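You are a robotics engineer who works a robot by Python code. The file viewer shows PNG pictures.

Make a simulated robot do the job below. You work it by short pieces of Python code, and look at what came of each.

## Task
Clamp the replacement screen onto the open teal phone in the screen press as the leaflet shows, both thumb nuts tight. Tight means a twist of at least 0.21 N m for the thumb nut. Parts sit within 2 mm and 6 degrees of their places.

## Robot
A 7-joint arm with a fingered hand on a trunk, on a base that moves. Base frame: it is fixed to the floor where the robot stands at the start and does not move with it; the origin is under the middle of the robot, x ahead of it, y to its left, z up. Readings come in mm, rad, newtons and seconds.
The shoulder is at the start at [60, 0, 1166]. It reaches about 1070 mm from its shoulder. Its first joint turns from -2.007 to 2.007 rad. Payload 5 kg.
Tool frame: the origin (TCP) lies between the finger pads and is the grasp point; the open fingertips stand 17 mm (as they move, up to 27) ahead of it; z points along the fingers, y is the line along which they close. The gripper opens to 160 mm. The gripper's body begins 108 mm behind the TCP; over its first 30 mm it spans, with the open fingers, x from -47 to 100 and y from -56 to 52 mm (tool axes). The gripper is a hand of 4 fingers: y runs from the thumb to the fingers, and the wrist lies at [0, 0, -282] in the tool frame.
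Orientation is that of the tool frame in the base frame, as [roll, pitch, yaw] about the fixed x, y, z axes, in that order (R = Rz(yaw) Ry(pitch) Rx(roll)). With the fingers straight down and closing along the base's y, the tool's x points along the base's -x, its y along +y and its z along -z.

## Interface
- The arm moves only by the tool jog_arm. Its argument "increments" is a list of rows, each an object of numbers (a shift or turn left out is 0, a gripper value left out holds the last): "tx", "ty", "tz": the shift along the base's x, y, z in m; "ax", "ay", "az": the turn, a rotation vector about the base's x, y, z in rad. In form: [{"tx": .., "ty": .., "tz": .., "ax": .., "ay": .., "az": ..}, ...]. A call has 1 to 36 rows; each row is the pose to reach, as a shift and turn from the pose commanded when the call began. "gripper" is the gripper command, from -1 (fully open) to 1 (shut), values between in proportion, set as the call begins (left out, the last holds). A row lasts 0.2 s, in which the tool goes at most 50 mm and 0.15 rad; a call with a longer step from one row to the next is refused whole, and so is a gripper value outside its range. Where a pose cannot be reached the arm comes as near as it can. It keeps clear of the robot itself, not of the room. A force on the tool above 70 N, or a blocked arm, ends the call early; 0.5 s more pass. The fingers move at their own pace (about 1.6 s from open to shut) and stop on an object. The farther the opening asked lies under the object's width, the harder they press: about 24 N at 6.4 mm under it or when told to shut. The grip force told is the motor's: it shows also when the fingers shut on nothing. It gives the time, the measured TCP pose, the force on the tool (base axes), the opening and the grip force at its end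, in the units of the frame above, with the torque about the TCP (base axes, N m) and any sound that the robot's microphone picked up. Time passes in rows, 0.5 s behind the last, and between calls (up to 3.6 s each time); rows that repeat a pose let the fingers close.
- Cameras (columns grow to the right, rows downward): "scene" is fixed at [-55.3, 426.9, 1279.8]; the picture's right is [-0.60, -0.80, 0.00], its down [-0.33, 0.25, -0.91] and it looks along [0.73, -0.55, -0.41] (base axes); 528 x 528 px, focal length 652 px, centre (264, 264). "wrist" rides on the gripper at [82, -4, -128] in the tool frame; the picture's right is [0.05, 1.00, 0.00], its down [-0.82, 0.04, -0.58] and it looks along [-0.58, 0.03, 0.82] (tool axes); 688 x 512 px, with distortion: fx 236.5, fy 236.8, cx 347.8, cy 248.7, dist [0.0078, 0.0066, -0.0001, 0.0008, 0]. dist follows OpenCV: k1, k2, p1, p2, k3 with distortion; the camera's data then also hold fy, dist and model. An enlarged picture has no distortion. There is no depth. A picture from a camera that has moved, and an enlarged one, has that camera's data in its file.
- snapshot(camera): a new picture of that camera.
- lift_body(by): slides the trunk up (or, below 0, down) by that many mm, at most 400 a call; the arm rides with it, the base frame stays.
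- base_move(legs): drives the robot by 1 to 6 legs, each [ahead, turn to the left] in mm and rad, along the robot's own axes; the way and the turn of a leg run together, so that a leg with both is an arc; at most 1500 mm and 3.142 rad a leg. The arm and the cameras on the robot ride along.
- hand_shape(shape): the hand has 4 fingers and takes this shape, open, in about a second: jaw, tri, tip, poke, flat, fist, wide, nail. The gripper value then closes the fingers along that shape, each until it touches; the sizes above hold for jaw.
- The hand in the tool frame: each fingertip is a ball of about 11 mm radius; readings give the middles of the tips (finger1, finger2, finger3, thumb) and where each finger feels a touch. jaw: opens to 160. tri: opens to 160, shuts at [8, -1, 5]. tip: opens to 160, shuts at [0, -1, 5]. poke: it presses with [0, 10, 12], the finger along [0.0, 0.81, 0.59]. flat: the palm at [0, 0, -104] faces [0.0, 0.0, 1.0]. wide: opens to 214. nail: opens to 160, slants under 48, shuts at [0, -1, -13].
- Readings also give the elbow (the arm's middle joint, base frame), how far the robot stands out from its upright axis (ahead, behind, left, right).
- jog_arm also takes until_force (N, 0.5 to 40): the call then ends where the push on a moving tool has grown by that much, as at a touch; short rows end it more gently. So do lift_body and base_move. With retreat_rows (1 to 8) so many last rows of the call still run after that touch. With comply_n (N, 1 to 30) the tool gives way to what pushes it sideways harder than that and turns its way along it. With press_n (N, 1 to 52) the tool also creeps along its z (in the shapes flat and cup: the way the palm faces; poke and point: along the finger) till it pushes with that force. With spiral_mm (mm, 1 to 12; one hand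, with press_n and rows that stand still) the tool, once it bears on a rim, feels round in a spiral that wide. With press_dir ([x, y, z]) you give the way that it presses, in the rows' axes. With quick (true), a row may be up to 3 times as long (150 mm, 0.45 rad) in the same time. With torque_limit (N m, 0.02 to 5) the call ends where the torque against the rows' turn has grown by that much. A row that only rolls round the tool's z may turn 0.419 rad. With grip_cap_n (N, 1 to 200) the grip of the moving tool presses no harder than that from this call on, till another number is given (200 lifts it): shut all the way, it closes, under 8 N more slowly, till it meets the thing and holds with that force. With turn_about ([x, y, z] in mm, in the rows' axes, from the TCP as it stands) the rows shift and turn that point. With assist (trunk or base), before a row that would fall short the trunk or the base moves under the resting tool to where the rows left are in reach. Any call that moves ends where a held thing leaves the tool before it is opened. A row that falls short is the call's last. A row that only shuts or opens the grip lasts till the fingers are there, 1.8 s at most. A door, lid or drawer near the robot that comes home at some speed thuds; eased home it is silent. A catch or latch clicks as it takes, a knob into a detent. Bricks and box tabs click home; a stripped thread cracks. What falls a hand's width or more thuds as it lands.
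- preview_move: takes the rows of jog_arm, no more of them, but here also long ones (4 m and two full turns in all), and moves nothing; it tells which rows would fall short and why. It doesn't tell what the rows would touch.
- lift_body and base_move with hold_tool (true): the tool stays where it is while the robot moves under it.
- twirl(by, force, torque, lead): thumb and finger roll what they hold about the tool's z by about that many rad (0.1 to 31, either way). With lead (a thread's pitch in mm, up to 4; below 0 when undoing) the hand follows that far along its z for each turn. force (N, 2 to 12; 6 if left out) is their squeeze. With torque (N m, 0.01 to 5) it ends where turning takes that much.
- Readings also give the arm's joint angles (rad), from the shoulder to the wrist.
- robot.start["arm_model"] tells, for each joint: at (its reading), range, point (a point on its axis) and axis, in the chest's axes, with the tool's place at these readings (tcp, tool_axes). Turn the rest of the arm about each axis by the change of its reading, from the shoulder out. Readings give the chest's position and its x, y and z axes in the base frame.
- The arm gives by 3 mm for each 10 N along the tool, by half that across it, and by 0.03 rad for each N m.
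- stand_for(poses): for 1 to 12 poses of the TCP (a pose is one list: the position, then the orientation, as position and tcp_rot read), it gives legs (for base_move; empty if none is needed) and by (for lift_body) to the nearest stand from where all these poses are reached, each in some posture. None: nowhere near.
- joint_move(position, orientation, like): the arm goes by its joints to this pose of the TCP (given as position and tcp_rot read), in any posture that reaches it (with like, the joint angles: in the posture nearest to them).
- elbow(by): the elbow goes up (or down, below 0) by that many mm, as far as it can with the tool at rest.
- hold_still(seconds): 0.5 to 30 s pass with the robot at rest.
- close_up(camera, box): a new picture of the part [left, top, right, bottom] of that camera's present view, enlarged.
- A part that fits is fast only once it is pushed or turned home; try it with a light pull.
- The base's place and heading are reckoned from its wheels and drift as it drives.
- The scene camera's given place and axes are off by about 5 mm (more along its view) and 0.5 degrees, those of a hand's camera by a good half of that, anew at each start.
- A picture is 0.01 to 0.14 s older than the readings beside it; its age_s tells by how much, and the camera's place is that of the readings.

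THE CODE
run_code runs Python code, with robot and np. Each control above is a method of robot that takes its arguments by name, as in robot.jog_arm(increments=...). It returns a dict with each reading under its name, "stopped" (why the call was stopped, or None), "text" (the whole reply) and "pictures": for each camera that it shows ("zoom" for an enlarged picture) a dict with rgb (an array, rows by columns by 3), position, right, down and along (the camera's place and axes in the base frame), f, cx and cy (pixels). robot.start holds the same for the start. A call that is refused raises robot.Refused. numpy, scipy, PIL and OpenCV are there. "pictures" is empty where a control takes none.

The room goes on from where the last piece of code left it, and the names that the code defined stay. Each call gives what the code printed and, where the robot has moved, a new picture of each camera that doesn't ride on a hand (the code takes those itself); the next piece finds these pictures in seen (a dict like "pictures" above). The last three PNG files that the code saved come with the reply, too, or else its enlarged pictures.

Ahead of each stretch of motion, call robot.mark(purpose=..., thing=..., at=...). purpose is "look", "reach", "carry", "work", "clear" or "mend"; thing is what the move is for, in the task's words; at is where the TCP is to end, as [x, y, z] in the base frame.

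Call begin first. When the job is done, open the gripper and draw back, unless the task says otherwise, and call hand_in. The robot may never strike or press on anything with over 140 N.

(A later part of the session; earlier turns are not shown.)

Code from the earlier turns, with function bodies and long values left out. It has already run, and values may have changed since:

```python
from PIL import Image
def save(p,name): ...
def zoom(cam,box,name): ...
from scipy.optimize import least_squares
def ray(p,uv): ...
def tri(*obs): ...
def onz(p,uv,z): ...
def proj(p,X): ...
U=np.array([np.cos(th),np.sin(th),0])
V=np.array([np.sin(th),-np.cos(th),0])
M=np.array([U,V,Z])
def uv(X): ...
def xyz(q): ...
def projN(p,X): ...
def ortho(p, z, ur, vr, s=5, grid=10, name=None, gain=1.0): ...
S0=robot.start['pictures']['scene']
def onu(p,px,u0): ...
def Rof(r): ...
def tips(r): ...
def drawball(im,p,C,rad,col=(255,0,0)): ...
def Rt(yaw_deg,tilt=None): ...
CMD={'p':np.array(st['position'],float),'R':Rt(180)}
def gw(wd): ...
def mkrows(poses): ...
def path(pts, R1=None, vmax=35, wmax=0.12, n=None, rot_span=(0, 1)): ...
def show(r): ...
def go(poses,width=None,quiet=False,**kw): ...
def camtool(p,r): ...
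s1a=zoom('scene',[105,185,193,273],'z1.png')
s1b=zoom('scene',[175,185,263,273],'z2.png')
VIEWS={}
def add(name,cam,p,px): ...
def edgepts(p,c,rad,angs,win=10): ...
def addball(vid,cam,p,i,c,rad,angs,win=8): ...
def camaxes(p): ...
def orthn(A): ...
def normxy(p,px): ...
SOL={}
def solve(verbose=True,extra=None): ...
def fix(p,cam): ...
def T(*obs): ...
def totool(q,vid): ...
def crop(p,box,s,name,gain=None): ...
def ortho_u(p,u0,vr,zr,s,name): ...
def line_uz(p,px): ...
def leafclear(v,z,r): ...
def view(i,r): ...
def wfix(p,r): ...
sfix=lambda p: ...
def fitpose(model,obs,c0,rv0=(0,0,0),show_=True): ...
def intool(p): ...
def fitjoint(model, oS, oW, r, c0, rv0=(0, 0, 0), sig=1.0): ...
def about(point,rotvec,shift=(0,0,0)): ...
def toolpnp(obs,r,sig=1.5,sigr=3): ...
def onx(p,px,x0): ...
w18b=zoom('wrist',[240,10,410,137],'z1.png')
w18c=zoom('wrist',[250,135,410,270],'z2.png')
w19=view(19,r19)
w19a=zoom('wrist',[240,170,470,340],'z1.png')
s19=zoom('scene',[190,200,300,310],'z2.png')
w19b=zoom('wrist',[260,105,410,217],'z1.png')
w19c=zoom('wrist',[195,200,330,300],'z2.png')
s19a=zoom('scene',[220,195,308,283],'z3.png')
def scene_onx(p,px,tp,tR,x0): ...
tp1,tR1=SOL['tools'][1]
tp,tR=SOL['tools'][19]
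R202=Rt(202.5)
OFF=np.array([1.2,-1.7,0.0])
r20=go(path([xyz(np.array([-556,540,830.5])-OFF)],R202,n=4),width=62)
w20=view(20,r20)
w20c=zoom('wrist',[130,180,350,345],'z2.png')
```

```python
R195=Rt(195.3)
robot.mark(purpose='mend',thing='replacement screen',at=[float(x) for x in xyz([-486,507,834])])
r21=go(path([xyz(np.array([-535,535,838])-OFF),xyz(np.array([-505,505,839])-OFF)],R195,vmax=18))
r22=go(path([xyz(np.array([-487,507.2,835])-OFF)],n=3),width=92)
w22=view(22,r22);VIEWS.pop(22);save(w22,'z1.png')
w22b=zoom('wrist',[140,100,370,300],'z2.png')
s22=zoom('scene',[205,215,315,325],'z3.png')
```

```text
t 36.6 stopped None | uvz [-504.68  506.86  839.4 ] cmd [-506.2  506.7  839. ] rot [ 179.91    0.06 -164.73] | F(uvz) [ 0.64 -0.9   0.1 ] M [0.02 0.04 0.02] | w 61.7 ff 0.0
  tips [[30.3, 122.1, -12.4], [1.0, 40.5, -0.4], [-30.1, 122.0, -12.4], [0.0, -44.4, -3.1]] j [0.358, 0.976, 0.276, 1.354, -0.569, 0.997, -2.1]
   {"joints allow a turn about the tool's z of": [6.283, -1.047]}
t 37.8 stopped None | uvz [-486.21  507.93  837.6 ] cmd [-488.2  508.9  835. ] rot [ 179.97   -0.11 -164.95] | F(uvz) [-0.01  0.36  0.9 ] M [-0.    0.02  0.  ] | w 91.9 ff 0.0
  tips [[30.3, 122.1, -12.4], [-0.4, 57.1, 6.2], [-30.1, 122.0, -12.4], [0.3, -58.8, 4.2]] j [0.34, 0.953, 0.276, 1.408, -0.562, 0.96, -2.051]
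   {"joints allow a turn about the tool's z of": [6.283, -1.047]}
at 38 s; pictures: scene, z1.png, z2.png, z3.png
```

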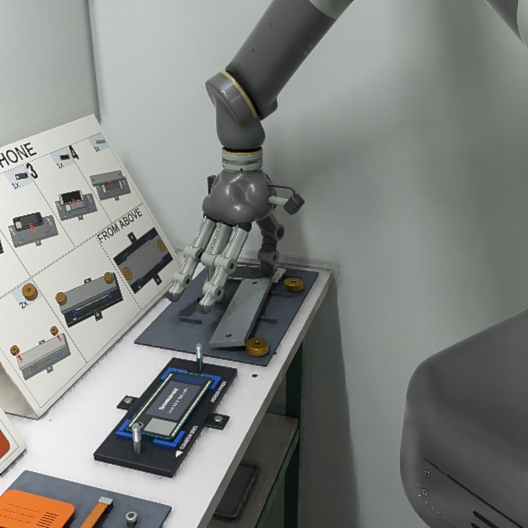

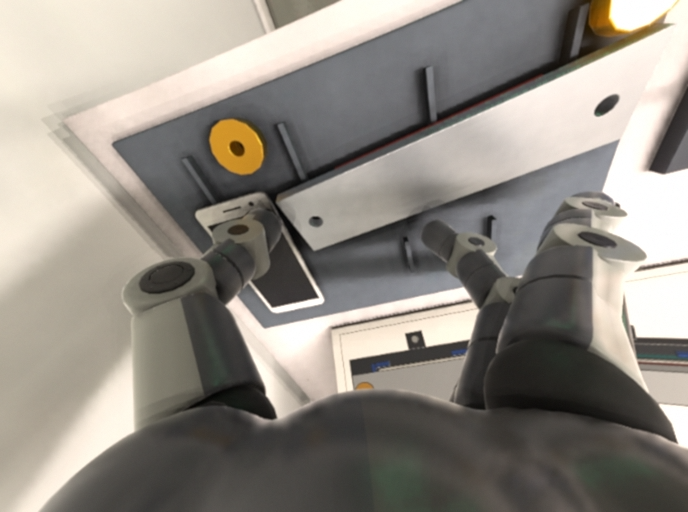

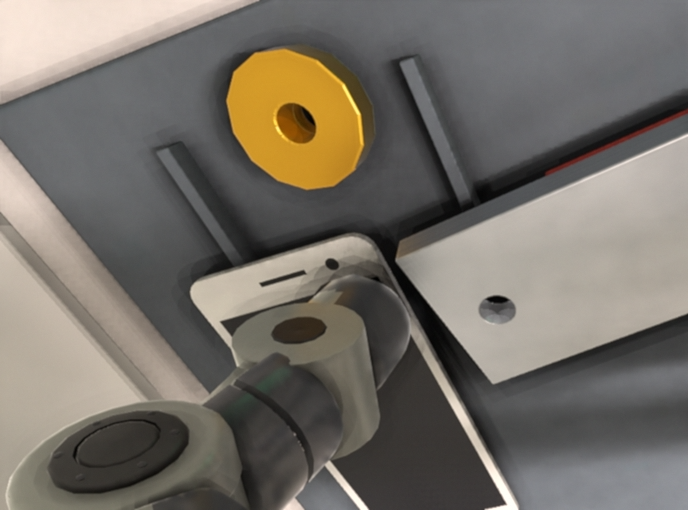

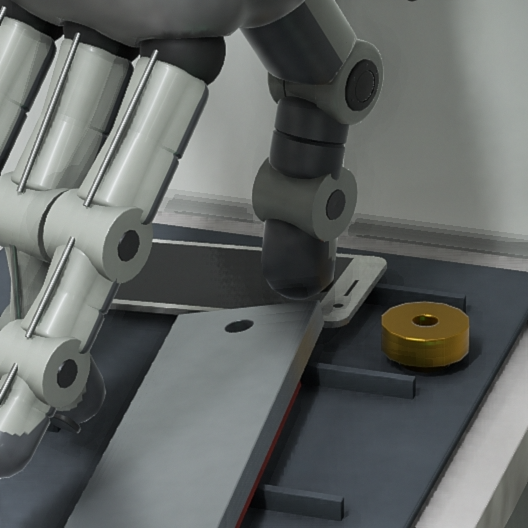

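```python
SOL['P']['bar2_c3']=np.array([-526.68,475.22,825.7]);SOL['P']['bar2_c4']=np.array([-521.56,523.67,815.89])
tp,tR=toolpnp([(w22b,dict(nutF=(295.5,123),scr_cam=(332,264),bar2_c3=(396,261),bar2_c4=(495,383.5))),(w22,dict(tray_c=(265,327)))],r22)
OFF=uv(tp-CMD['p']);print('OFF',OFF)
print('tips',np.array([uv(tp+tR@np.array(t)) for t in r22['fingertips']]))
print('th dist',onx(w22b,(299,329),13.1),'th mid',onx(w22b,(118,444),16.0),'w20 mid',onx(w20c,(103,294),16.0))
```

```text
tool [-486.19  507.39  836.02] d [ 0.01 -0.54 -1.58] [-2.7  -0.46 -3.07] rms 0.78
OFF [ 2.01 -1.51  1.02]
tips [[-361.21  521.61  848.53]
 [-432.82  527.7   829.88]
 [-382.39  578.17  848.58]
 [-541.19  486.59  831.76]]
th dist [ 13.1  -62.1  -19.52] th mid [ 16.   -73.36 -59.41] w20 mid [ 16.   -74.68 -59.99]
at 38 s; pictures: none, as the robot has not moved
```

```python
robot.mark(purpose='mend',thing='pressure bar (make room for the screen)',at=[float(x) for x in xyz([-461,504,833])])
p0=CMD['p'].copy();Rc=CMD['R']
r23=go([(p0+xyz(d),Rc) for d in [(1,0,-3.1),(5,-0.4,-3.1),(10,-1,-3.1),(15,-1.7,-3.1),(20,-2.4,-3.1),(24.8,-3,-3.1)]],until_force=10)
w23=zoom('wrist',[140,0,688,400],'z1.png')
s23=zoom('scene',[185,235,325,375],'z2.png')
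```

```text
t 39.5 stopped None | uvz [-465.23  503.91  833.6 ] cmd [-463.4  505.9  831.9] rot [-179.79    0.11 -164.95] | F(uvz) [-5.82  1.64  1.5 ] M [ 0.02 -0.08  0.16] | w 94.5 ff 0.0
  tips [[30.3, 122.1, -12.4], [-0.4, 57.1, 6.2], [-30.1, 122.0, -12.4], [0.2, -62.5, 4.5]] j [0.326, 0.918, 0.276, 1.492, -0.557, 0.899, -1.997]
   {'touch': [None, None, None, [4.7, -55.1, 9.6]], "joints allow a turn about the tool's z of": [6.283, -1.222]}
at 40 s; pictures: scene, z1.png, z2.png
```

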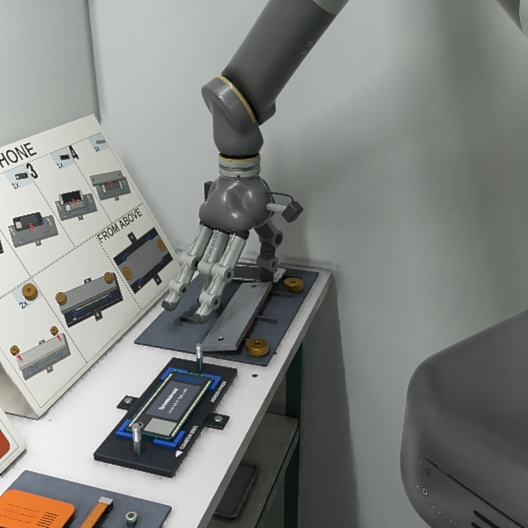

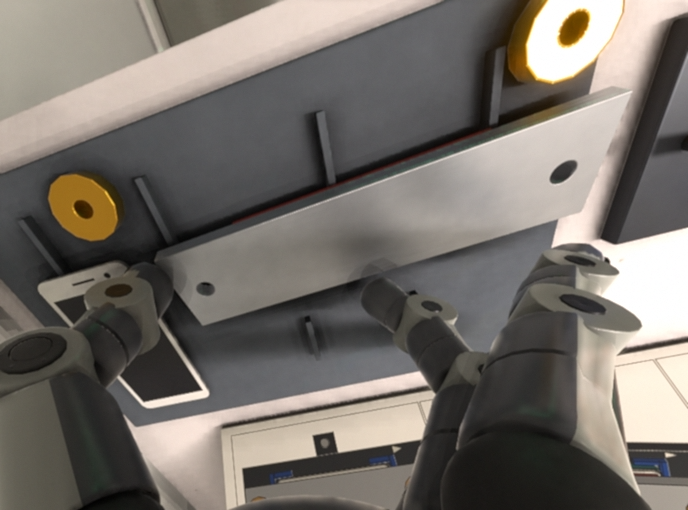

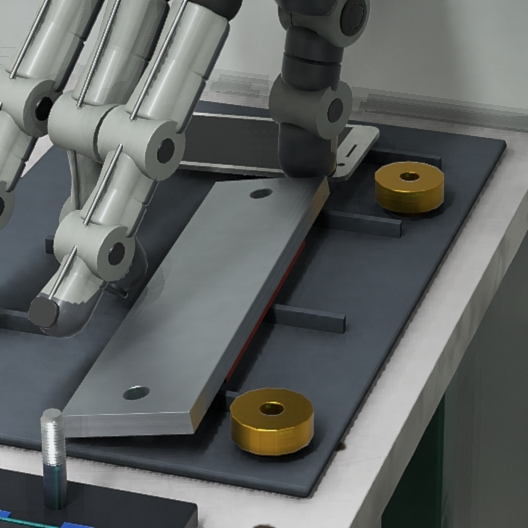

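```python
BAR=dict(hN=(84.1,0,0),hF=(-84.1,0,0),c1=(98.7,-24.8,0),c2=(98.7,24.8,0),c3=(-98.7,-24.8,0),c4=(-98.7,24.8,0))
bc,bR,tp,tR=fitjoint(BAR,[(s23,dict(hN=(136,392.5),hF=(261,194),c1=(191,414),c2=(61,416),c4=(216,182)))],[(w23,dict(hN=(563.5,171.5),hF=(205,289),c1=(632,91),c2=(583,211),c4=(204,326)))],r23,(-410,492,820))
for k in BAR: print(k,uv(bc+bR@(np.array(BAR[k],float)@M)))
```

```text
centre [-415.71  490.33  819.72] a [0.9986, -0.0537, -0.0003] b [0.0528, 0.9835, -0.1731] rms 0.57
tool [-465.21  503.28  833.11] d [ 0.02 -0.63 -0.49] [-0.01 -0.11  0.06] obj in tool [29.31 42.01 13.18]
hN [-331.73  485.82  819.69]
hF [-499.69  494.85  819.74]
c1 [-318.46  460.64  823.98]
c2 [-315.84  509.43  815.39]
c3 [-515.58  471.24  824.04]
c4 [-512.96  520.02  815.45]
at 40 s; pictures: none, as the robot has not moved
```

```python
OFF=np.array([1.6,-1.5,1.0])
p0=CMD['p'].copy();Rc=CMD['R']
first=[(p0+xyz(d),Rc) for d in [(3.5,0,0),(7,0,0),(7,0,0),(2,0,0.5)]]
keep=CMD['p'].copy();CMD['p']=first[-1][0]
pp=path([xyz(np.array(q)-OFF) for q in [(-490,525,838),(-549,549,840),(-549,549,836),(-549,549,826)]],vmax=22)
CMD['p']=keep
print(np.array([uv(p)+OFF for p,_ in pp]).round(0).tolist())
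r24=go(first+pp)
w24=view(24,r24);VIEWS.pop(24);save(w24,'z1.png')
w24b=zoom('wrist',[190,60,450,330],'z2.png')
s24=zoom('scene',[200,215,310,325],'z3.png')
```

```text
[[-465.0, 508.0, 834.0], [-479.0, 516.0, 836.0], [-497.0, 525.0, 837.0], [-515.0, 534.0, 837.0], [-534.0, 542.0, 837.0], [-548.0, 549.0, 832.0], [-549.0, 549.0, 826.0]]
t 42.2 stopped None | uvz [-549.64  548.54  826.2 ] cmd [-550.6  550.5  825. ] rot [-179.97   -0.29 -165.07] | F(uvz) [ 0.4  -0.57  0.  ] M [-0.02  0.01  0.03] | w 92.8 ff 0.2
  tips [[30.3, 122.1, -12.4], [-0.4, 57.1, 6.2], [-30.1, 122.0, -12.4], [-0.3, -58.2, 3.3]] j [0.312, 1.155, 0.26, 1.014, -0.609, 1.183, -2.206]
   {"joints allow a turn about the tool's z of": [5.934, -0.873]}
at 42 s; pictures: scene, z1.png, z2.png, z3.png
```

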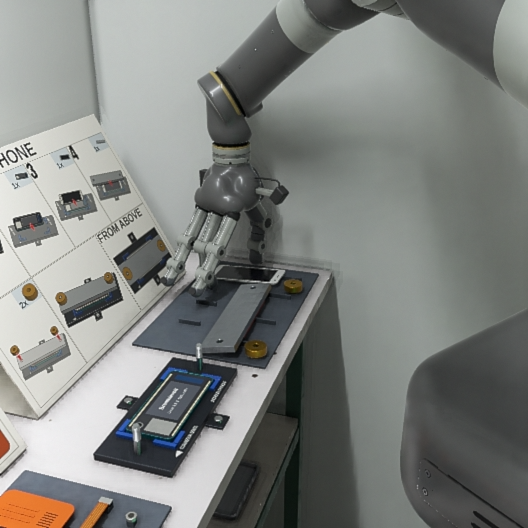

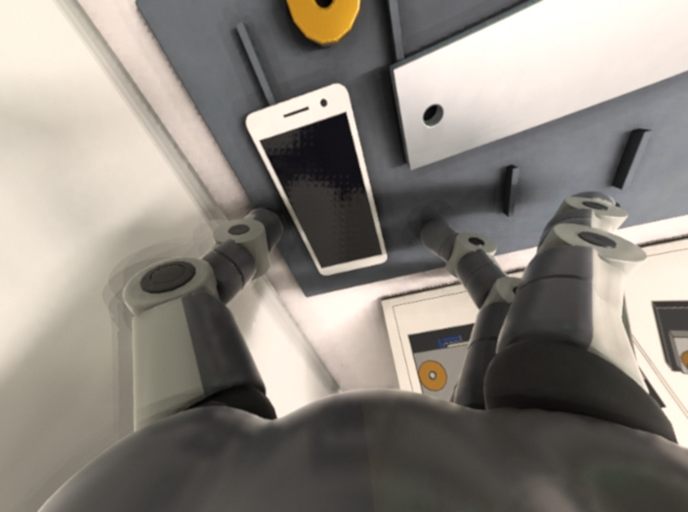

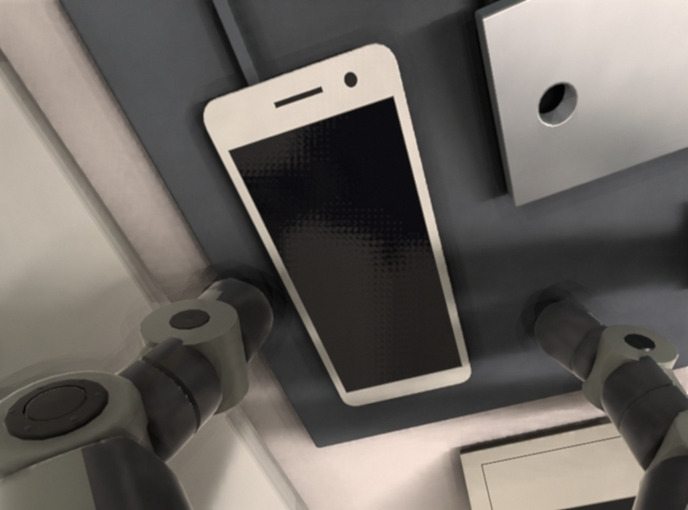

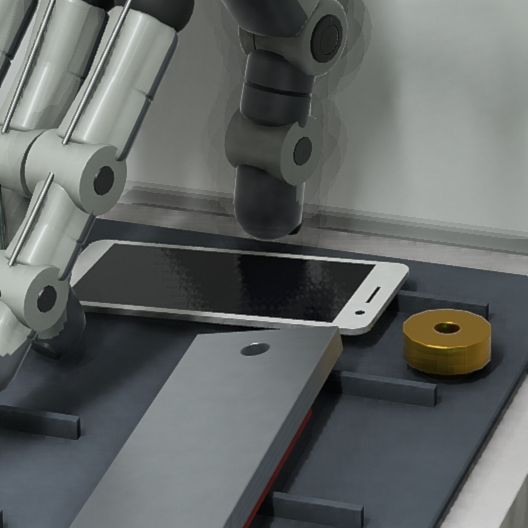

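```python
SCR=dict(camL=(47.4,-24.9,0),camR=(47.4,24.9,0),botR=(-52.2,24.9,0),botL=(-52.2,-24.9,0),cam=(54.1,-15.2,0))
# screen frame as it should lie in the press: a = +u (camera end), b = +v
w24c=zoom('wrist',[235,75,400,197],'z1.png');w24d=zoom('wrist',[280,190,420,305],'z2.png')
s24b=zoom('scene',[205,245,293,333],'z3.png')
tc=zoom('scene',[115,300,285,385],'o9.png')
Image.open('z3.png').save('z3.png');Image.open('z2.png').save('z2.png');Image.open('z1.png').save('z1.png')
```

```text
at 42 s; pictures: z3.png, z2.png, z1.png
```

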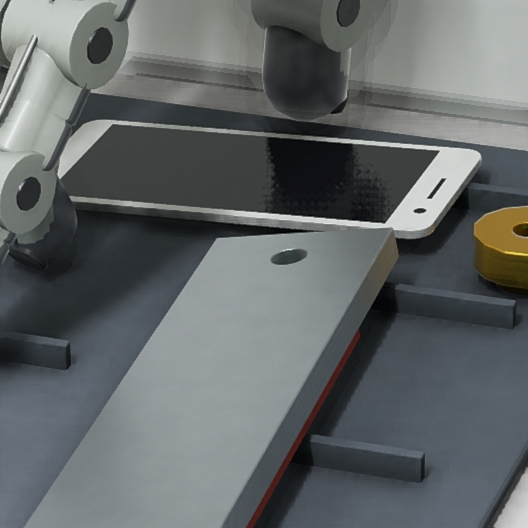

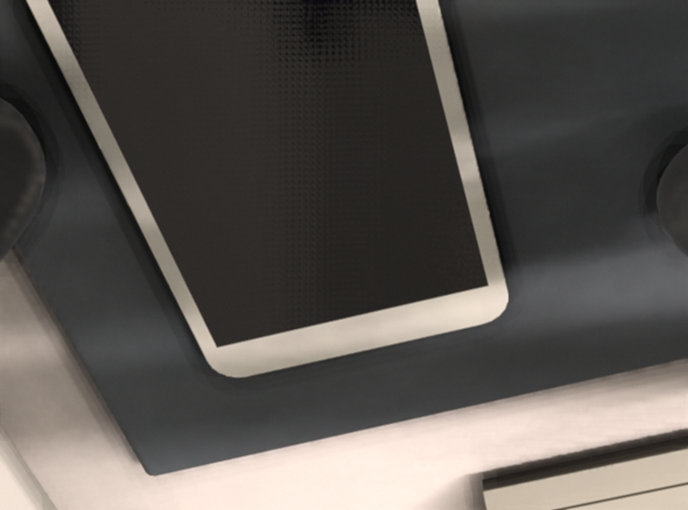

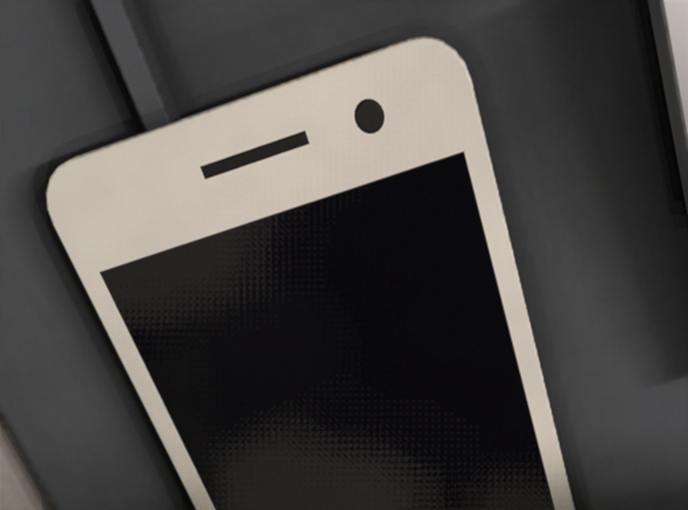

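```python
SCR=dict(camL=(47.4,24.9,0),camR=(47.4,-24.9,0),botR=(-52.2,-24.9,0),botL=(-52.2,24.9,0),cam=(54.1,15.2,0))
sc_,sR_,tp,tR=fitjoint(SCR,[(s24b,dict(camL=(386,223),camR=(439,151),botR=(114,124),cam=(419.5,210)))],[(w24c,dict(camL=(464,152),camR=(100,272),cam=(369.5,116))),(w24d,dict(botR=(217,347),botL=(488,286)))],r24,(-558,530,810),(0,0,np.pi/2))
OFF=uv(tp-CMD['p']);print('OFF',OFF)
print('tips',np.array([uv(tp+tR@np.array(t)) for t in r24['fingertips']]))
def wcam(p,tp,tR):
    mp,mR=SOL['mount'];q=dict(p);A=tR@mR;q['position']=tp+tR@mp;q['right']=A[:,0];q['down']=A[:,1];q['along']=A[:,2];return q
for n,a,b in [('c3',(391,228),(481,18)),('c4',(217,238),(518,206)),('hF',(289,256),(558,104))]:
    X,e=tri((sfix(s24b),a),(wcam(w24b,tp,tR),b));print(n,uv(X),e)
print('tray corner',uv(onz(wcam(w24d,tp,tR),(149,474),802.67)))
c=uv(sc_);a=uv(sR_@U)
ortho(wcam(w24,tp,tR),lambda u,v:c[2]+(v-c[1])*a[2]/a[1],(-640,-400),(430,630),4,name='o1.png',gain=1.3);
```

```text
centre [-559.53  527.62  810.55] a [0.0172, -0.998, 0.0613] b [0.9998, 0.0175, 0.0042] rms 0.56
tool [-549.86  546.92  825.43] d [-0.22 -1.63 -0.77] [0.15 0.13 0.17] obj in tool [ 14.65 -15.77  14.96]
OFF [ 0.74 -3.58  0.43]
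tips [[-424.86  561.05  837.92]
 [-496.46  567.13  819.2 ]
 [-445.97  617.64  837.61]
 [-604.53  526.93  822.16]]
c3 [-509.48  471.24  824.65] [0.31, 0.31]
c4 [-506.23  519.3   816.09] [0.05, 0.05]
hF [-493.21  494.53  820.56] [0.02, 0.02]
tray corner [-612.28  610.24  802.67]
at 42 s; pictures: o1.png
```

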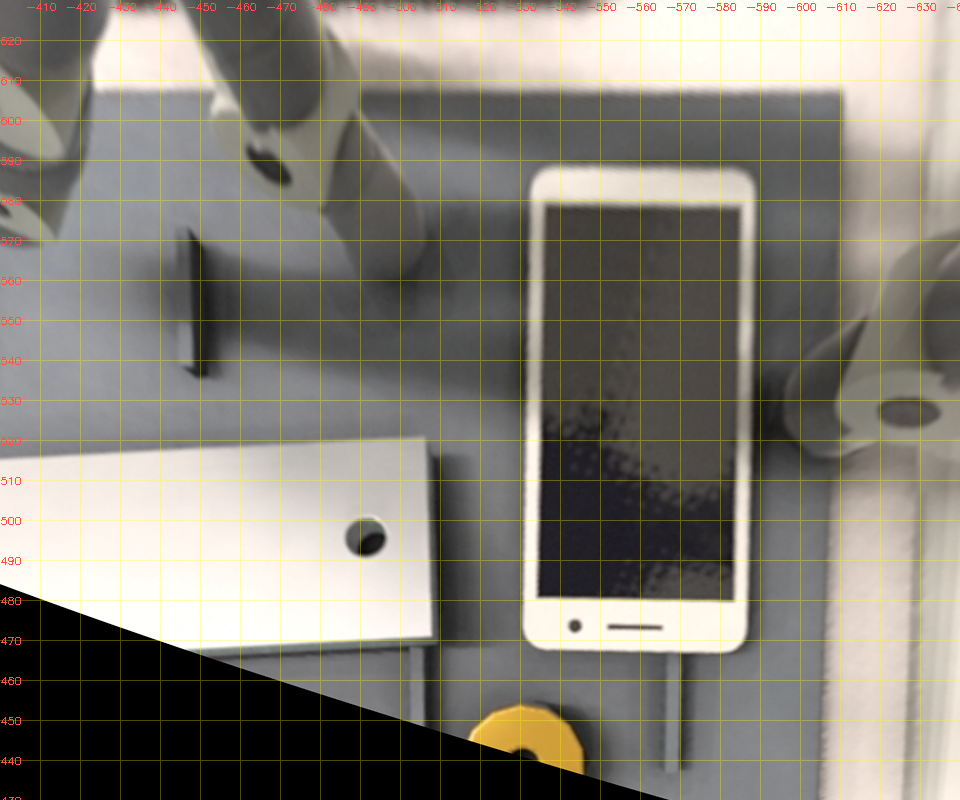

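```python
robot.mark(purpose='work',thing='replacement screen (slide it clear of the wall)',at=[float(x) for x in xyz([-524,554,822])])
p0=CMD['p'].copy();Rc=CMD['R']
r25=go([(p0+xyz(d),Rc) for d in [(2,0,-2.5),(6,0,-3.2),(11,0,-3.2),(16,0.5,-3.2),(19.5,2.5,-3.2),(22.5,5,-3.2),(25.5,7.5,-3.2)]],until_force=6)
w25=view(25,r25);VIEWS.pop(25);save(w25,'z1.png')
w25c=zoom('wrist',[200,70,410,300],'z2.png')
s25=zoom('scene',[205,245,293,333],'z3.png')
```

```text
t 43.9 stopped None | uvz [-525.38  556.16  824.1 ] cmd [-525.1  558.   821.8] rot [-179.97   -0.17 -165.07] | F(uvz) [-1.44 -1.26  1.7 ] M [-0.01  0.12  0.  ] | w 91.8 ff 0.0
  tips [[30.3, 122.1, -12.4], [0.6, 55.7, 6.5], [-30.1, 122.0, -12.4], [0.2, -58.9, 3.8]] j [0.29, 1.127, 0.264, 1.082, -0.6, 1.138, -2.147]
   {'touch': [None, [-2.3, 57.1, 18.6], None, [3.8, -51.0, 11.9]], "joints allow a turn about the tool's z of": [5.934, -0.873]}
at 44 s; pictures: scene, z1.png, z2.png, z3.png
```

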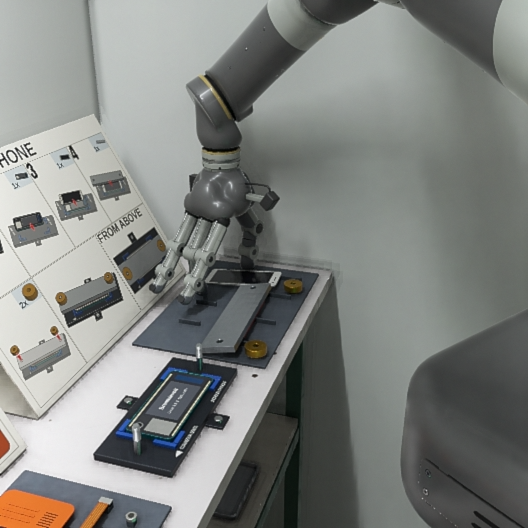

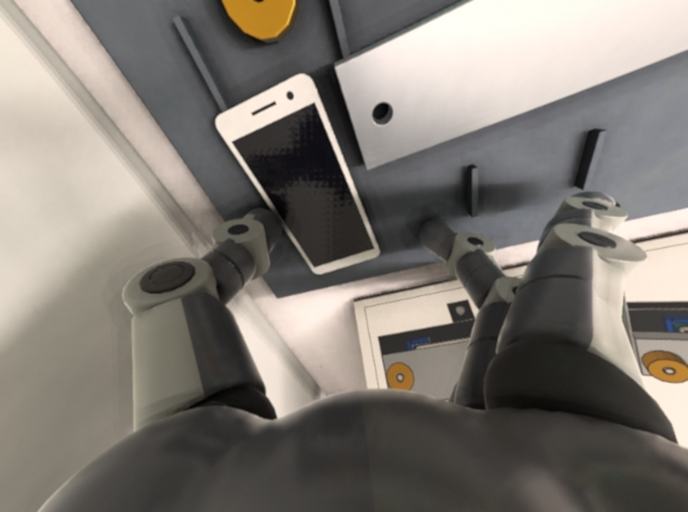

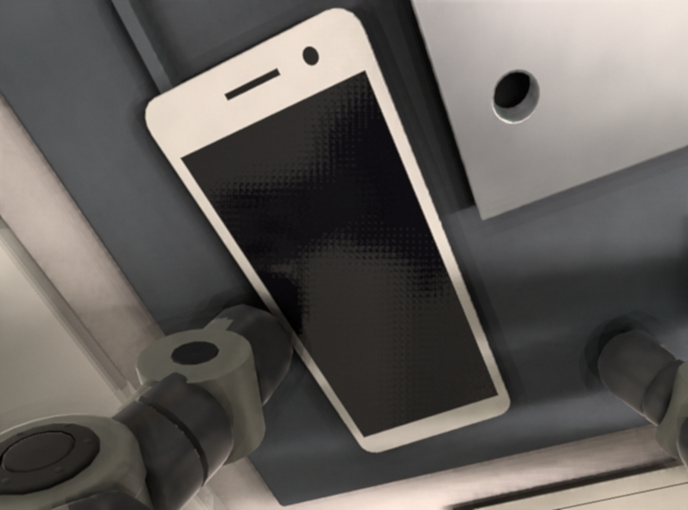

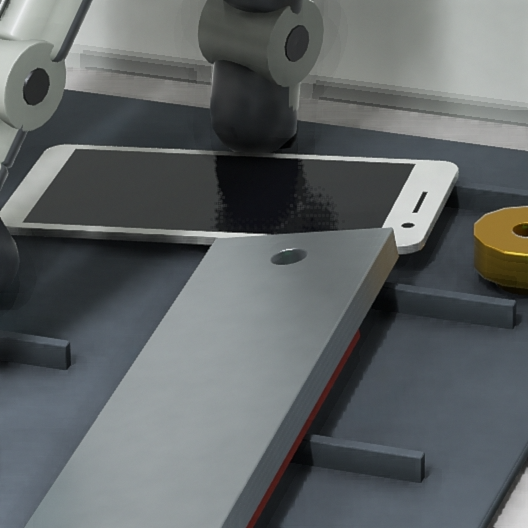

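```python
sc_,sR_,tp,tR=fitjoint(SCR,[(s25,dict(camR=(415,164),botR=(76,150),botL=(24,222),cam=(408,225.5)))],[(w25c,dict(camL=(364,71),camR=(181,158),cam=(311,56),botR=(365,436),botL=(498,394.5)))],r25,(-545,530,810),(0,0,np.pi/2))
OFF=uv(tp-CMD['p']);print('OFF',OFF)
print('tips',np.array([uv(tp+tR@np.array(t)) for t in r25['fingertips']]))
for q in [(60.5,27.8,0),(60.5,-27.8,0),(0,27.8,0),(0,-27.8,0),(-60.5,27.8,0),(-60.5,-27.8,0)]: print(q,uv(sc_+sR_@(np.array(q,float)@M)))
c=uv(sc_);a=uv(sR_@U)
ortho(wcam(w25,tp,tR),lambda u,v:c[2]+(v-c[1])*a[2]/a[1],(-640,-400),(430,630),4,name='o1.png',gain=1.3);
```

```text
centre [-544.8   529.29  810.41] a [-0.079, -0.9951, 0.0597] b [0.9969, -0.0786, 0.0086] rms 0.41
tool [-525.77  554.87  823.65] d [-0.39 -1.3  -0.45] [ 0.15 -0.03  0.03] obj in tool [ 17.31 -26.74  13.32]
OFF [-0.67 -3.13  1.85]
tips [[-400.76  568.99  836.07]
 [-473.34  573.67  817.12]
 [-421.88  625.58  835.88]
 [-580.91  534.17  819.89]]
(60.5, 27.8, 0) [-521.86  466.9   814.26]
(60.5, -27.8, 0) [-577.29  471.27  813.78]
(0, 27.8, 0) [-517.09  527.1   810.65]
(0, -27.8, 0) [-572.51  531.47  810.17]
(-60.5, 27.8, 0) [-512.31  587.31  807.04]
(-60.5, -27.8, 0) [-567.74  591.68  806.56]
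at 44 s; pictures: o1.png
```

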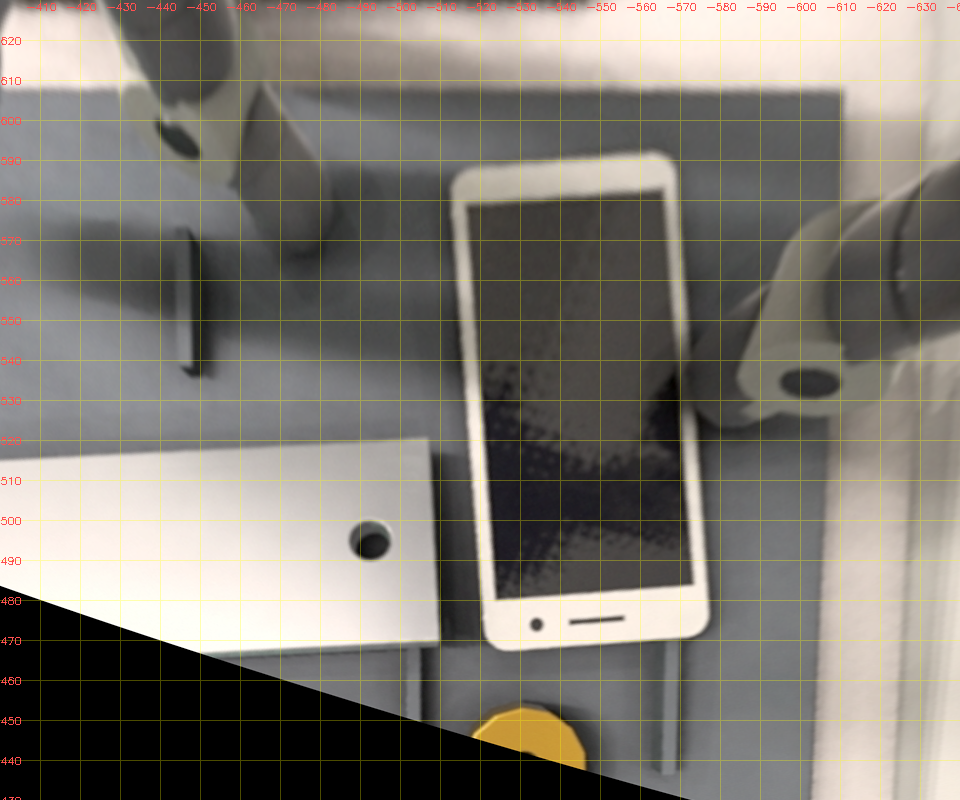

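```python
p0=CMD['p'].copy();Rc=CMD['R']
r26=go([(p0+xyz(d),Rc) for d in [(-4,-5,0.6),(-7,-20,0.6),(-7.5,-34,0.6),(-6.5,-39,0.6),(-3,-39.5,0.6),(0.5,-39,0.6),(3.5,-38.5,0.6)]])
w26=view(26,r26);VIEWS.pop(26);save(w26,'z1.png')
w26c=zoom('wrist',[230,120,440,340],'z2.png')
s26=zoom('scene',[198,245,286,333],'z3.png')
```

```text
t 45.8 stopped None | uvz [-522.5   518.01  824.4 ] cmd [-521.6  519.5  822.4] rot [-179.97   -0.17 -165.07] | F(uvz) [-1.12  0.19  2.6 ] M [-0.06  0.08 -0.01] | w 81.6 ff 0.0
  tips [[30.2, 117.0, -7.9], [0.5, 50.0, 7.1], [-30.0, 113.3, -4.8], [-0.7, -55.3, 4.2]] j [0.346, 1.049, 0.269, 1.25, -0.581, 1.035, -2.122]
   {'touch': [None, [-2.0, 51.5, 19.2], None, None], "joints allow a turn about the tool's z of": [6.109, -1.047]}
at 46 s; pictures: scene, z1.png, z2.png, z3.png
```

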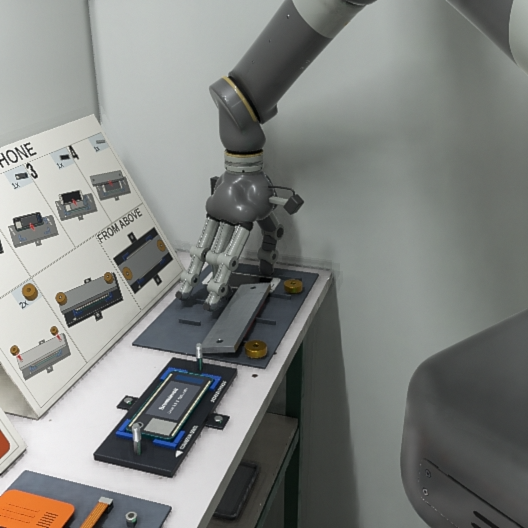

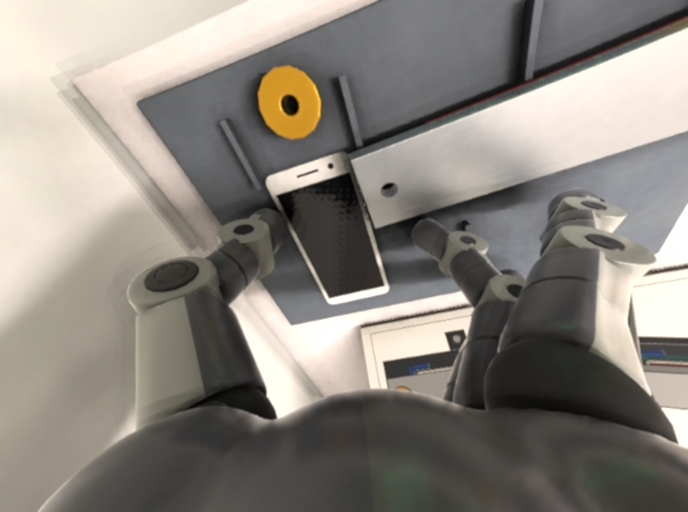

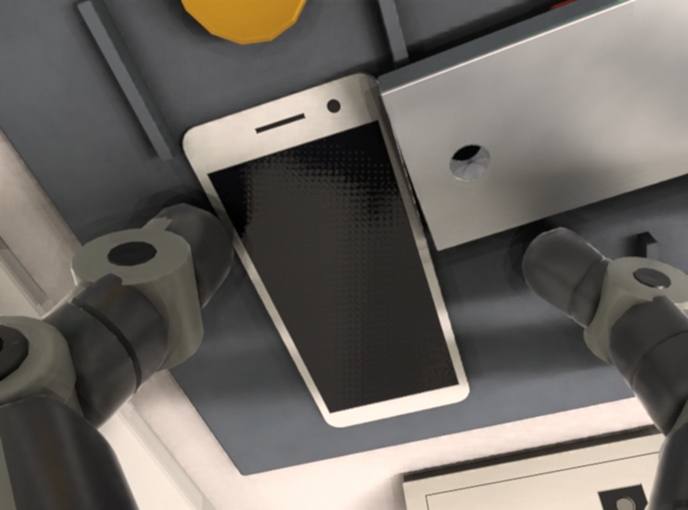

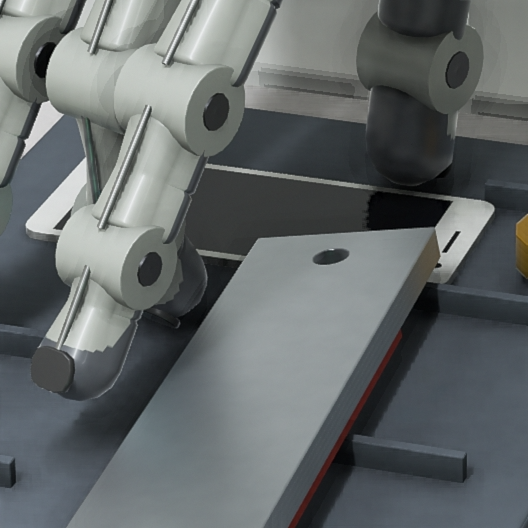

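```python
print(r26['text'])
sc_,sR_,tp,tR=fitjoint(SCR,[(s26,dict(camR=(450,201)))],[(w26c,dict(camL=(377,122),camR=(208,174),cam=(334,106),botR=(331,412),botL=(457,384.5)))],r26,(-540,530,807),(0,0,np.pi/2))
SOL['P'].update(bar3_c3=np.array([-509.48,471.24,824.65]),bar3_c4=np.array([-506.23,519.3,816.09]),bar3_hF=np.array([-493.21,494.53,820.56]),tray2_c=np.array([-612.28,610.24,802.67]))
tp,tR=toolpnp([(w26c,dict(bar3_c3=(381,92),bar3_c4=(437,250),bar3_hF=(470,163),tray2_c=(243,475)))],r26)
sc_,sR_=fitpose(SCR,[(sfix(s26),dict(camR=(450,201))),(wcam(w26c,tp,tR),dict(camL=(377,122),camR=(208,174),cam=(334,106),botR=(331,412),botL=(457,384.5)))],(-540,530,807),(0,0,np.pi/2))
OFF=uv(tp-CMD['p']);print('OFF',OFF)
print('tips',np.array([uv(tp+tR@np.array(t)) for t in r26['fingertips']]))
for q in [(60.5,27.8,0),(60.5,-27.8,0),(0,27.8,0),(0,-27.8,0),(-60.5,27.8,0),(-60.5,-27.8,0)]: print(q,uv(sc_+sR_@(np.array(q,float)@M)))
print('nutF',uv(onz(wcam(w26,tp,tR),(290,104),819.6)))
d=np.abs(seen['scene']['rgb'].astype(int)-S0['rgb'].astype(int)).clip(0,80)*3;Image.fromarray(d.astype(np.uint8)).save('o1.png')
```

```text
time_s: 45.8
position: [724.7, -127.1, 824.4]
tcp_rot: [-3.141, -0.003, -2.881]
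force: [0.8, -0.8, 2.6]
moment: [0.1, 0.0, -0.01]
gripper_width: 81.6
finger_force: 0.0
shape: nail
fingertips: [[30.2, 117.0, -7.9], [0.5, 50.0, 7.1], [-30.0, 113.3, -4.8], [-0.7, -55.3, 4.2]]
touch: [-, [-2.0, 51.5, 19.2], -, -]
joint angles: [0.346, 1.049, 0.269, 1.25, -0.581, 1.035, -2.122]
elbow: [396.7, -111.4, 1325.8]
joints allow a turn about the tool's z of: [6.109, -1.047]
trunk travel left (down, up): [-775.0, 215.0]
robot x, y, heading: [4.4, 6.1, 0.001]
stands out: [781.0, 302.0, 345.0, 345.0]
chest position: [-0.4, 0.4, 1167.0]
chest axes: [[1.0, -0.0002, 0.0], [0.0002, 1.0, 0.0001], [0.0, -0.0001, 1.0]]
centre [-539.24  530.83  806.39] a [-0.0068, -0.9999, -0.0076] b [0.9999, -0.0069, 0.0096] rms 0.66
tool [-522.68  517.35  824.35] d [-0.18 -0.66 -0.05] [ 0.04 -0.   -0.09] obj in tool [-18.46 -10.82  17.91]
tool [-521.65  516.82  823.1 ] d [ 0.85 -1.19 -1.3 ] [0.95 0.24 0.08] rms 0.99
centre [-537.95  529.99  806.09] a [-0.0066, -1.0, 0.0053] b [1.0, -0.0066, 0.005] rms 1.05
OFF [-0.05 -2.68  0.7 ]
tips [[-401.46  529.25  831.04]
 [-474.6   533.72  815.97]
 [-425.87  584.39  827.7 ]
 [-573.73  498.21  818.94]]
(60.5, 27.8, 0) [-510.55  469.31  806.55]
(60.5, -27.8, 0) [-566.15  469.68  806.27]
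(0, 27.8, 0) [-510.15  529.81  806.22]
(0, -27.8, 0) [-565.74  530.18  805.95]
(-60.5, 27.8, 0) [-509.74  590.31  805.9 ]
(-60.5, -27.8, 0) [-565.34  590.67  805.63]
nutF [-529.95  439.28  819.6 ]
at 46 s; pictures: o1.png
```

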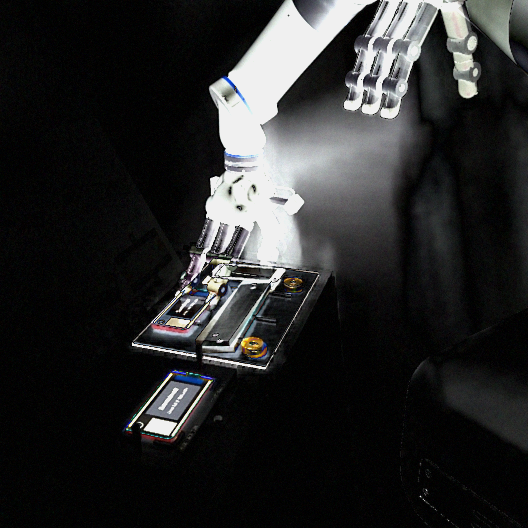

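```python
OFF=np.array([-0.3,-2.5,1.0])
R203=Rt(202.8)
robot.mark(purpose='reach',thing='replacement screen',at=[float(x) for x in xyz([-537.5,530.4,806])])
r27=go(path([xyz(np.array([-526,518,832])-OFF),xyz(np.array([-537.5,530.4,829])-OFF)],R203,n=4))
r28=go(path([xyz(np.array([-537.5,530.4,817])-OFF)],n=3),width=54)
w28=view(28,r28);VIEWS.pop(28);save(w28,'z1.png')
w28c=zoom('wrist',[230,80,480,320],'z2.png')
s28=zoom('scene',[180,235,290,345],'z3.png')
```

```text
t 47.1 stopped None | uvz [-536.31  529.55  828.1 ] cmd [-537.2  532.9  828. ] rot [-179.91   -0.17 -157.33] | F(uvz) [-0.14  0.02  0.1 ] M [ 0.03 -0.04 -0.01] | w 93.0 ff 0.1
  tips [[30.2, 124.7, -14.4], [0.2, 56.4, 5.9], [-29.8, 120.4, -11.9], [0.2, -59.7, 4.1]] j [0.346, 1.091, 0.29, 1.148, -0.623, 1.108, -2.283]
   {"joints allow a turn about the tool's z of": [6.283, -0.873]}
t 48.2 stopped None | uvz [-534.85  528.87  816.3 ] cmd [-537.2  532.9  816. ] rot [-179.91   -0.06 -157.45] | F(uvz) [-0.64  0.04 -0.3 ] M [ 0.01 -0.01 -0.03] | w 57.7 ff 5.5
  tips [[30.3, 123.7, -14.2], [-0.4, 36.7, -6.5], [-30.2, 125.5, -14.6], [0.2, -40.7, -5.9]] j [0.344, 1.11, 0.288, 1.148, -0.621, 1.087, -2.271]
   {"joints allow a turn about the tool's z of": [6.283, -0.873]}
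at 48 s; pictures: scene, z1.png, z2.png, z3.png
```

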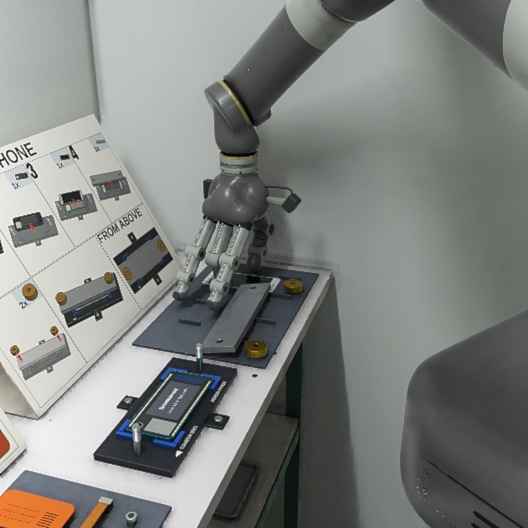

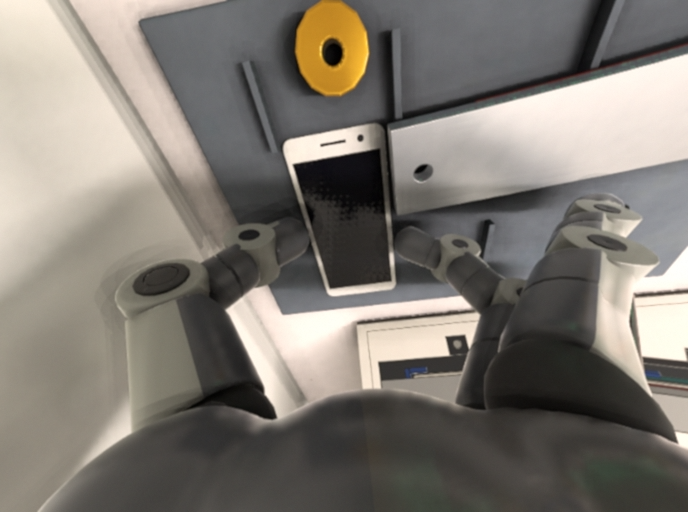

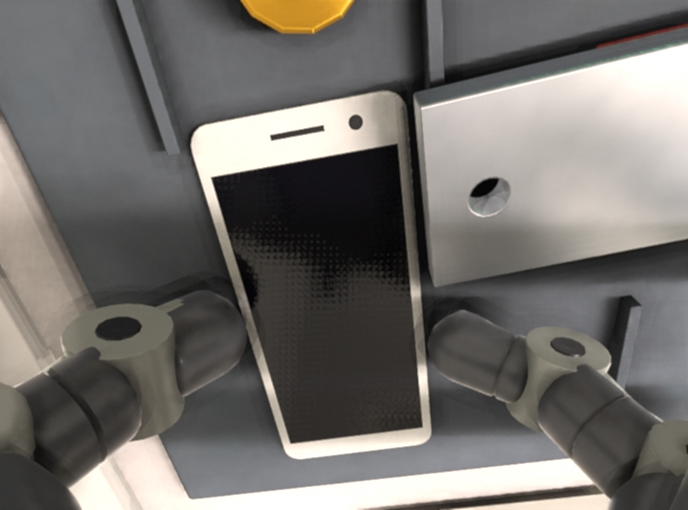

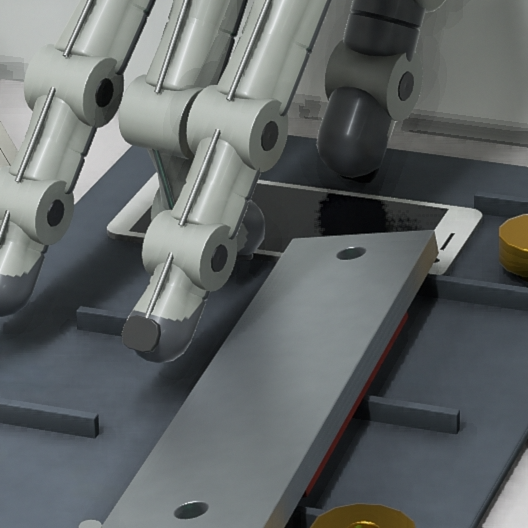

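```python
def ballfit(p,c,rad,angs,R,x0=0.0,win=7):
    pts=edgepts(p,c,rad,angs,win);P_=intool(p);rs=[ray(P_,q) for q in pts]
    f=lambda x:[np.linalg.norm(np.cross(np.array([x0,x[0],x[1]])-o,d))-R for o,d in rs]
    o,d=ray(P_,c);g=o+d*(x0-o[0])/d[0]
    s=least_squares(f,g[1:],loss='soft_l1',f_scale=0.3);return s.x,np.round(np.std(s.fun),2)
r29=robot.hold_still(seconds=0.5);show(r29)
w29=zoom('wrist',[265,195,445,290],'z1.png')
w29c=zoom('wrist',[230,80,480,320],'z2.png')
print(w29['rgb'].shape)
```

```text
t 48.7 stopped None | uvz [-534.99  528.9   816.4 ] cmd [-537.2  532.9  816. ] rot [-179.91   -0.06 -157.45] | F(uvz) [0.42 0.79 0.4 ] M [-0.02 -0.03  0.  ] | w 54.1 ff 0.0
  tips [[29.9, 121.8, -11.3], [-0.4, 37.0, -6.6], [-30.3, 124.0, -14.8], [0.1, -39.0, -9.5]] j [0.346, 1.108, 0.288, 1.148, -0.621, 1.086, -2.272]
   {'mean force': [-0.19, 0.05, 0.27]}
(510, 688, 3)
at 49 s; pictures: scene, z1.png, z2.png
```

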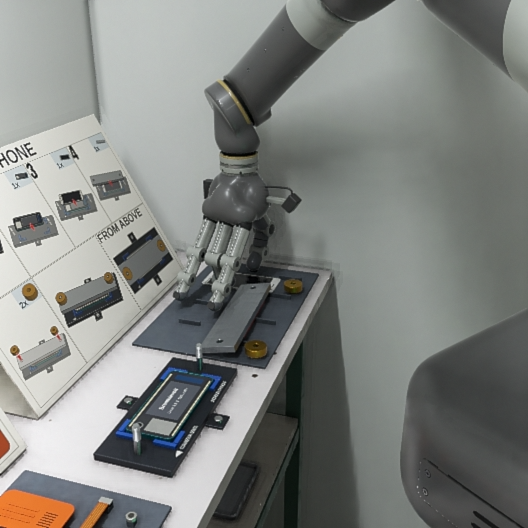

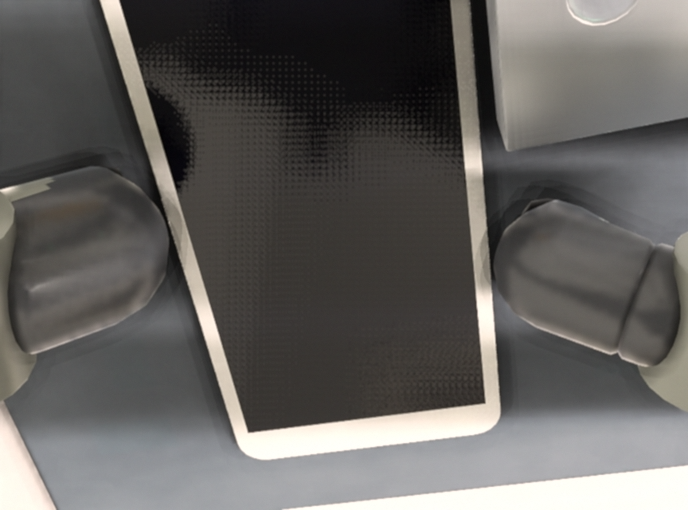

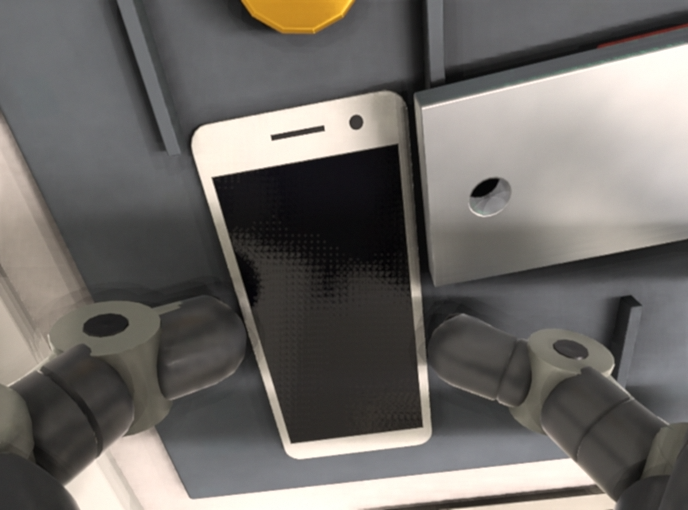

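```python
print('thumb',ballfit(w29,(88,246),80,range(-60,70,10),13),'finger',ballfit(w29,(557,264),63,range(100,250,10),10.8))
tp,tR=toolpnp([(w29c,dict(bar3_c3=(421,108),bar3_c4=(434,286),bar3_hF=(490,196.5),tray2_c=(190,498)))],r29)
sc_,sR_,tp,tR=fitjoint(SCR,[(s28,dict(camR=(448,209))),(s26,dict(camR=(450,201)))],[(w29c,dict(camL=(398,144),camR=(212.5,177),cam=(356,122))),(w29,dict(botR=(248,432),botL=(485,403)))],r29,(-540,530,807),(0,0,np.pi/2))
OFF=uv(tp-CMD['p']);print('OFF',OFF)
print('tips',np.array([uv(tp+tR@np.array(t)) for t in r29['fingertips']]))
print('screen axes in tool',tR.T@sR_@U,tR.T@sR_@V)
```

```text
thumb (array([-39.62,  -8.13]), np.float64(0.41)) finger (array([36.36, -7.15]), np.float64(0.42))
tool [-535.66  529.64  816.16] d [-0.67  0.75 -0.24] [0.41 1.11 1.11] rms 0.98
centre [-537.09  529.75  807.19] a [-0.0055, -1.0, -0.0076] b [1.0, -0.0056, 0.0003] rms 0.45
tool [-535.08  529.8   817.08] d [-0.09  0.9   0.68] [ 0.09 -0.07  0.1 ] obj in tool [-0.41 -1.96  9.89]
OFF [ 2.12 -3.1   1.08]
tips [[-409.67  527.52  828.2 ]
 [-499.07  538.36  823.61]
 [-420.79  586.73  831.63]
 [-573.08  521.11  826.64]]
screen axes in tool [ 0.97 -0.23  0.01] [ 0.23  0.97 -0.  ]
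at 49 s; pictures: none, as the robot has not moved
```

```python
p0=CMD['p'].copy();Rc=CMD['R'];sh=Rc@np.array([-0.3,-2.2,0])
r30=go([(p0+sh*f+[0,0,dz],Rc) for f,dz in [(1,-1.5),(1,-4),(1,-6.5),(1,-8),(1,-9.3),(1,-10.5)]],until_force=9)
w30=zoom('wrist',[265,195,445,290],'z1.png')
s30=zoom('scene',[195,240,283,328],'z3.png')
```

```text
t 50.3 stopped None | uvz [-538.6   530.87  809.4 ] cmd [-539.41  532.72  805.5 ] rot [-179.74   -0.11 -157.33] | F(uvz) [ 0.64 -0.9   6.9 ] M [ 0.01 -0.03 -0.03] | w 53.3 ff 0.1
  tips [[30.3, 125.2, -14.6], [0.1, 37.1, -7.5], [-30.0, 122.4, -12.9], [0.0, -39.8, -10.6]] j [0.344, 1.129, 0.284, 1.127, -0.623, 1.082, -2.272]
   {'touch': [None, [-0.9, 33.4, 4.0], None, [-1.0, -34.1, 3.9]], "joints allow a turn about the tool's z of": [6.109, -0.873]}
at 50 s; pictures: scene, z1.png, z3.png
```

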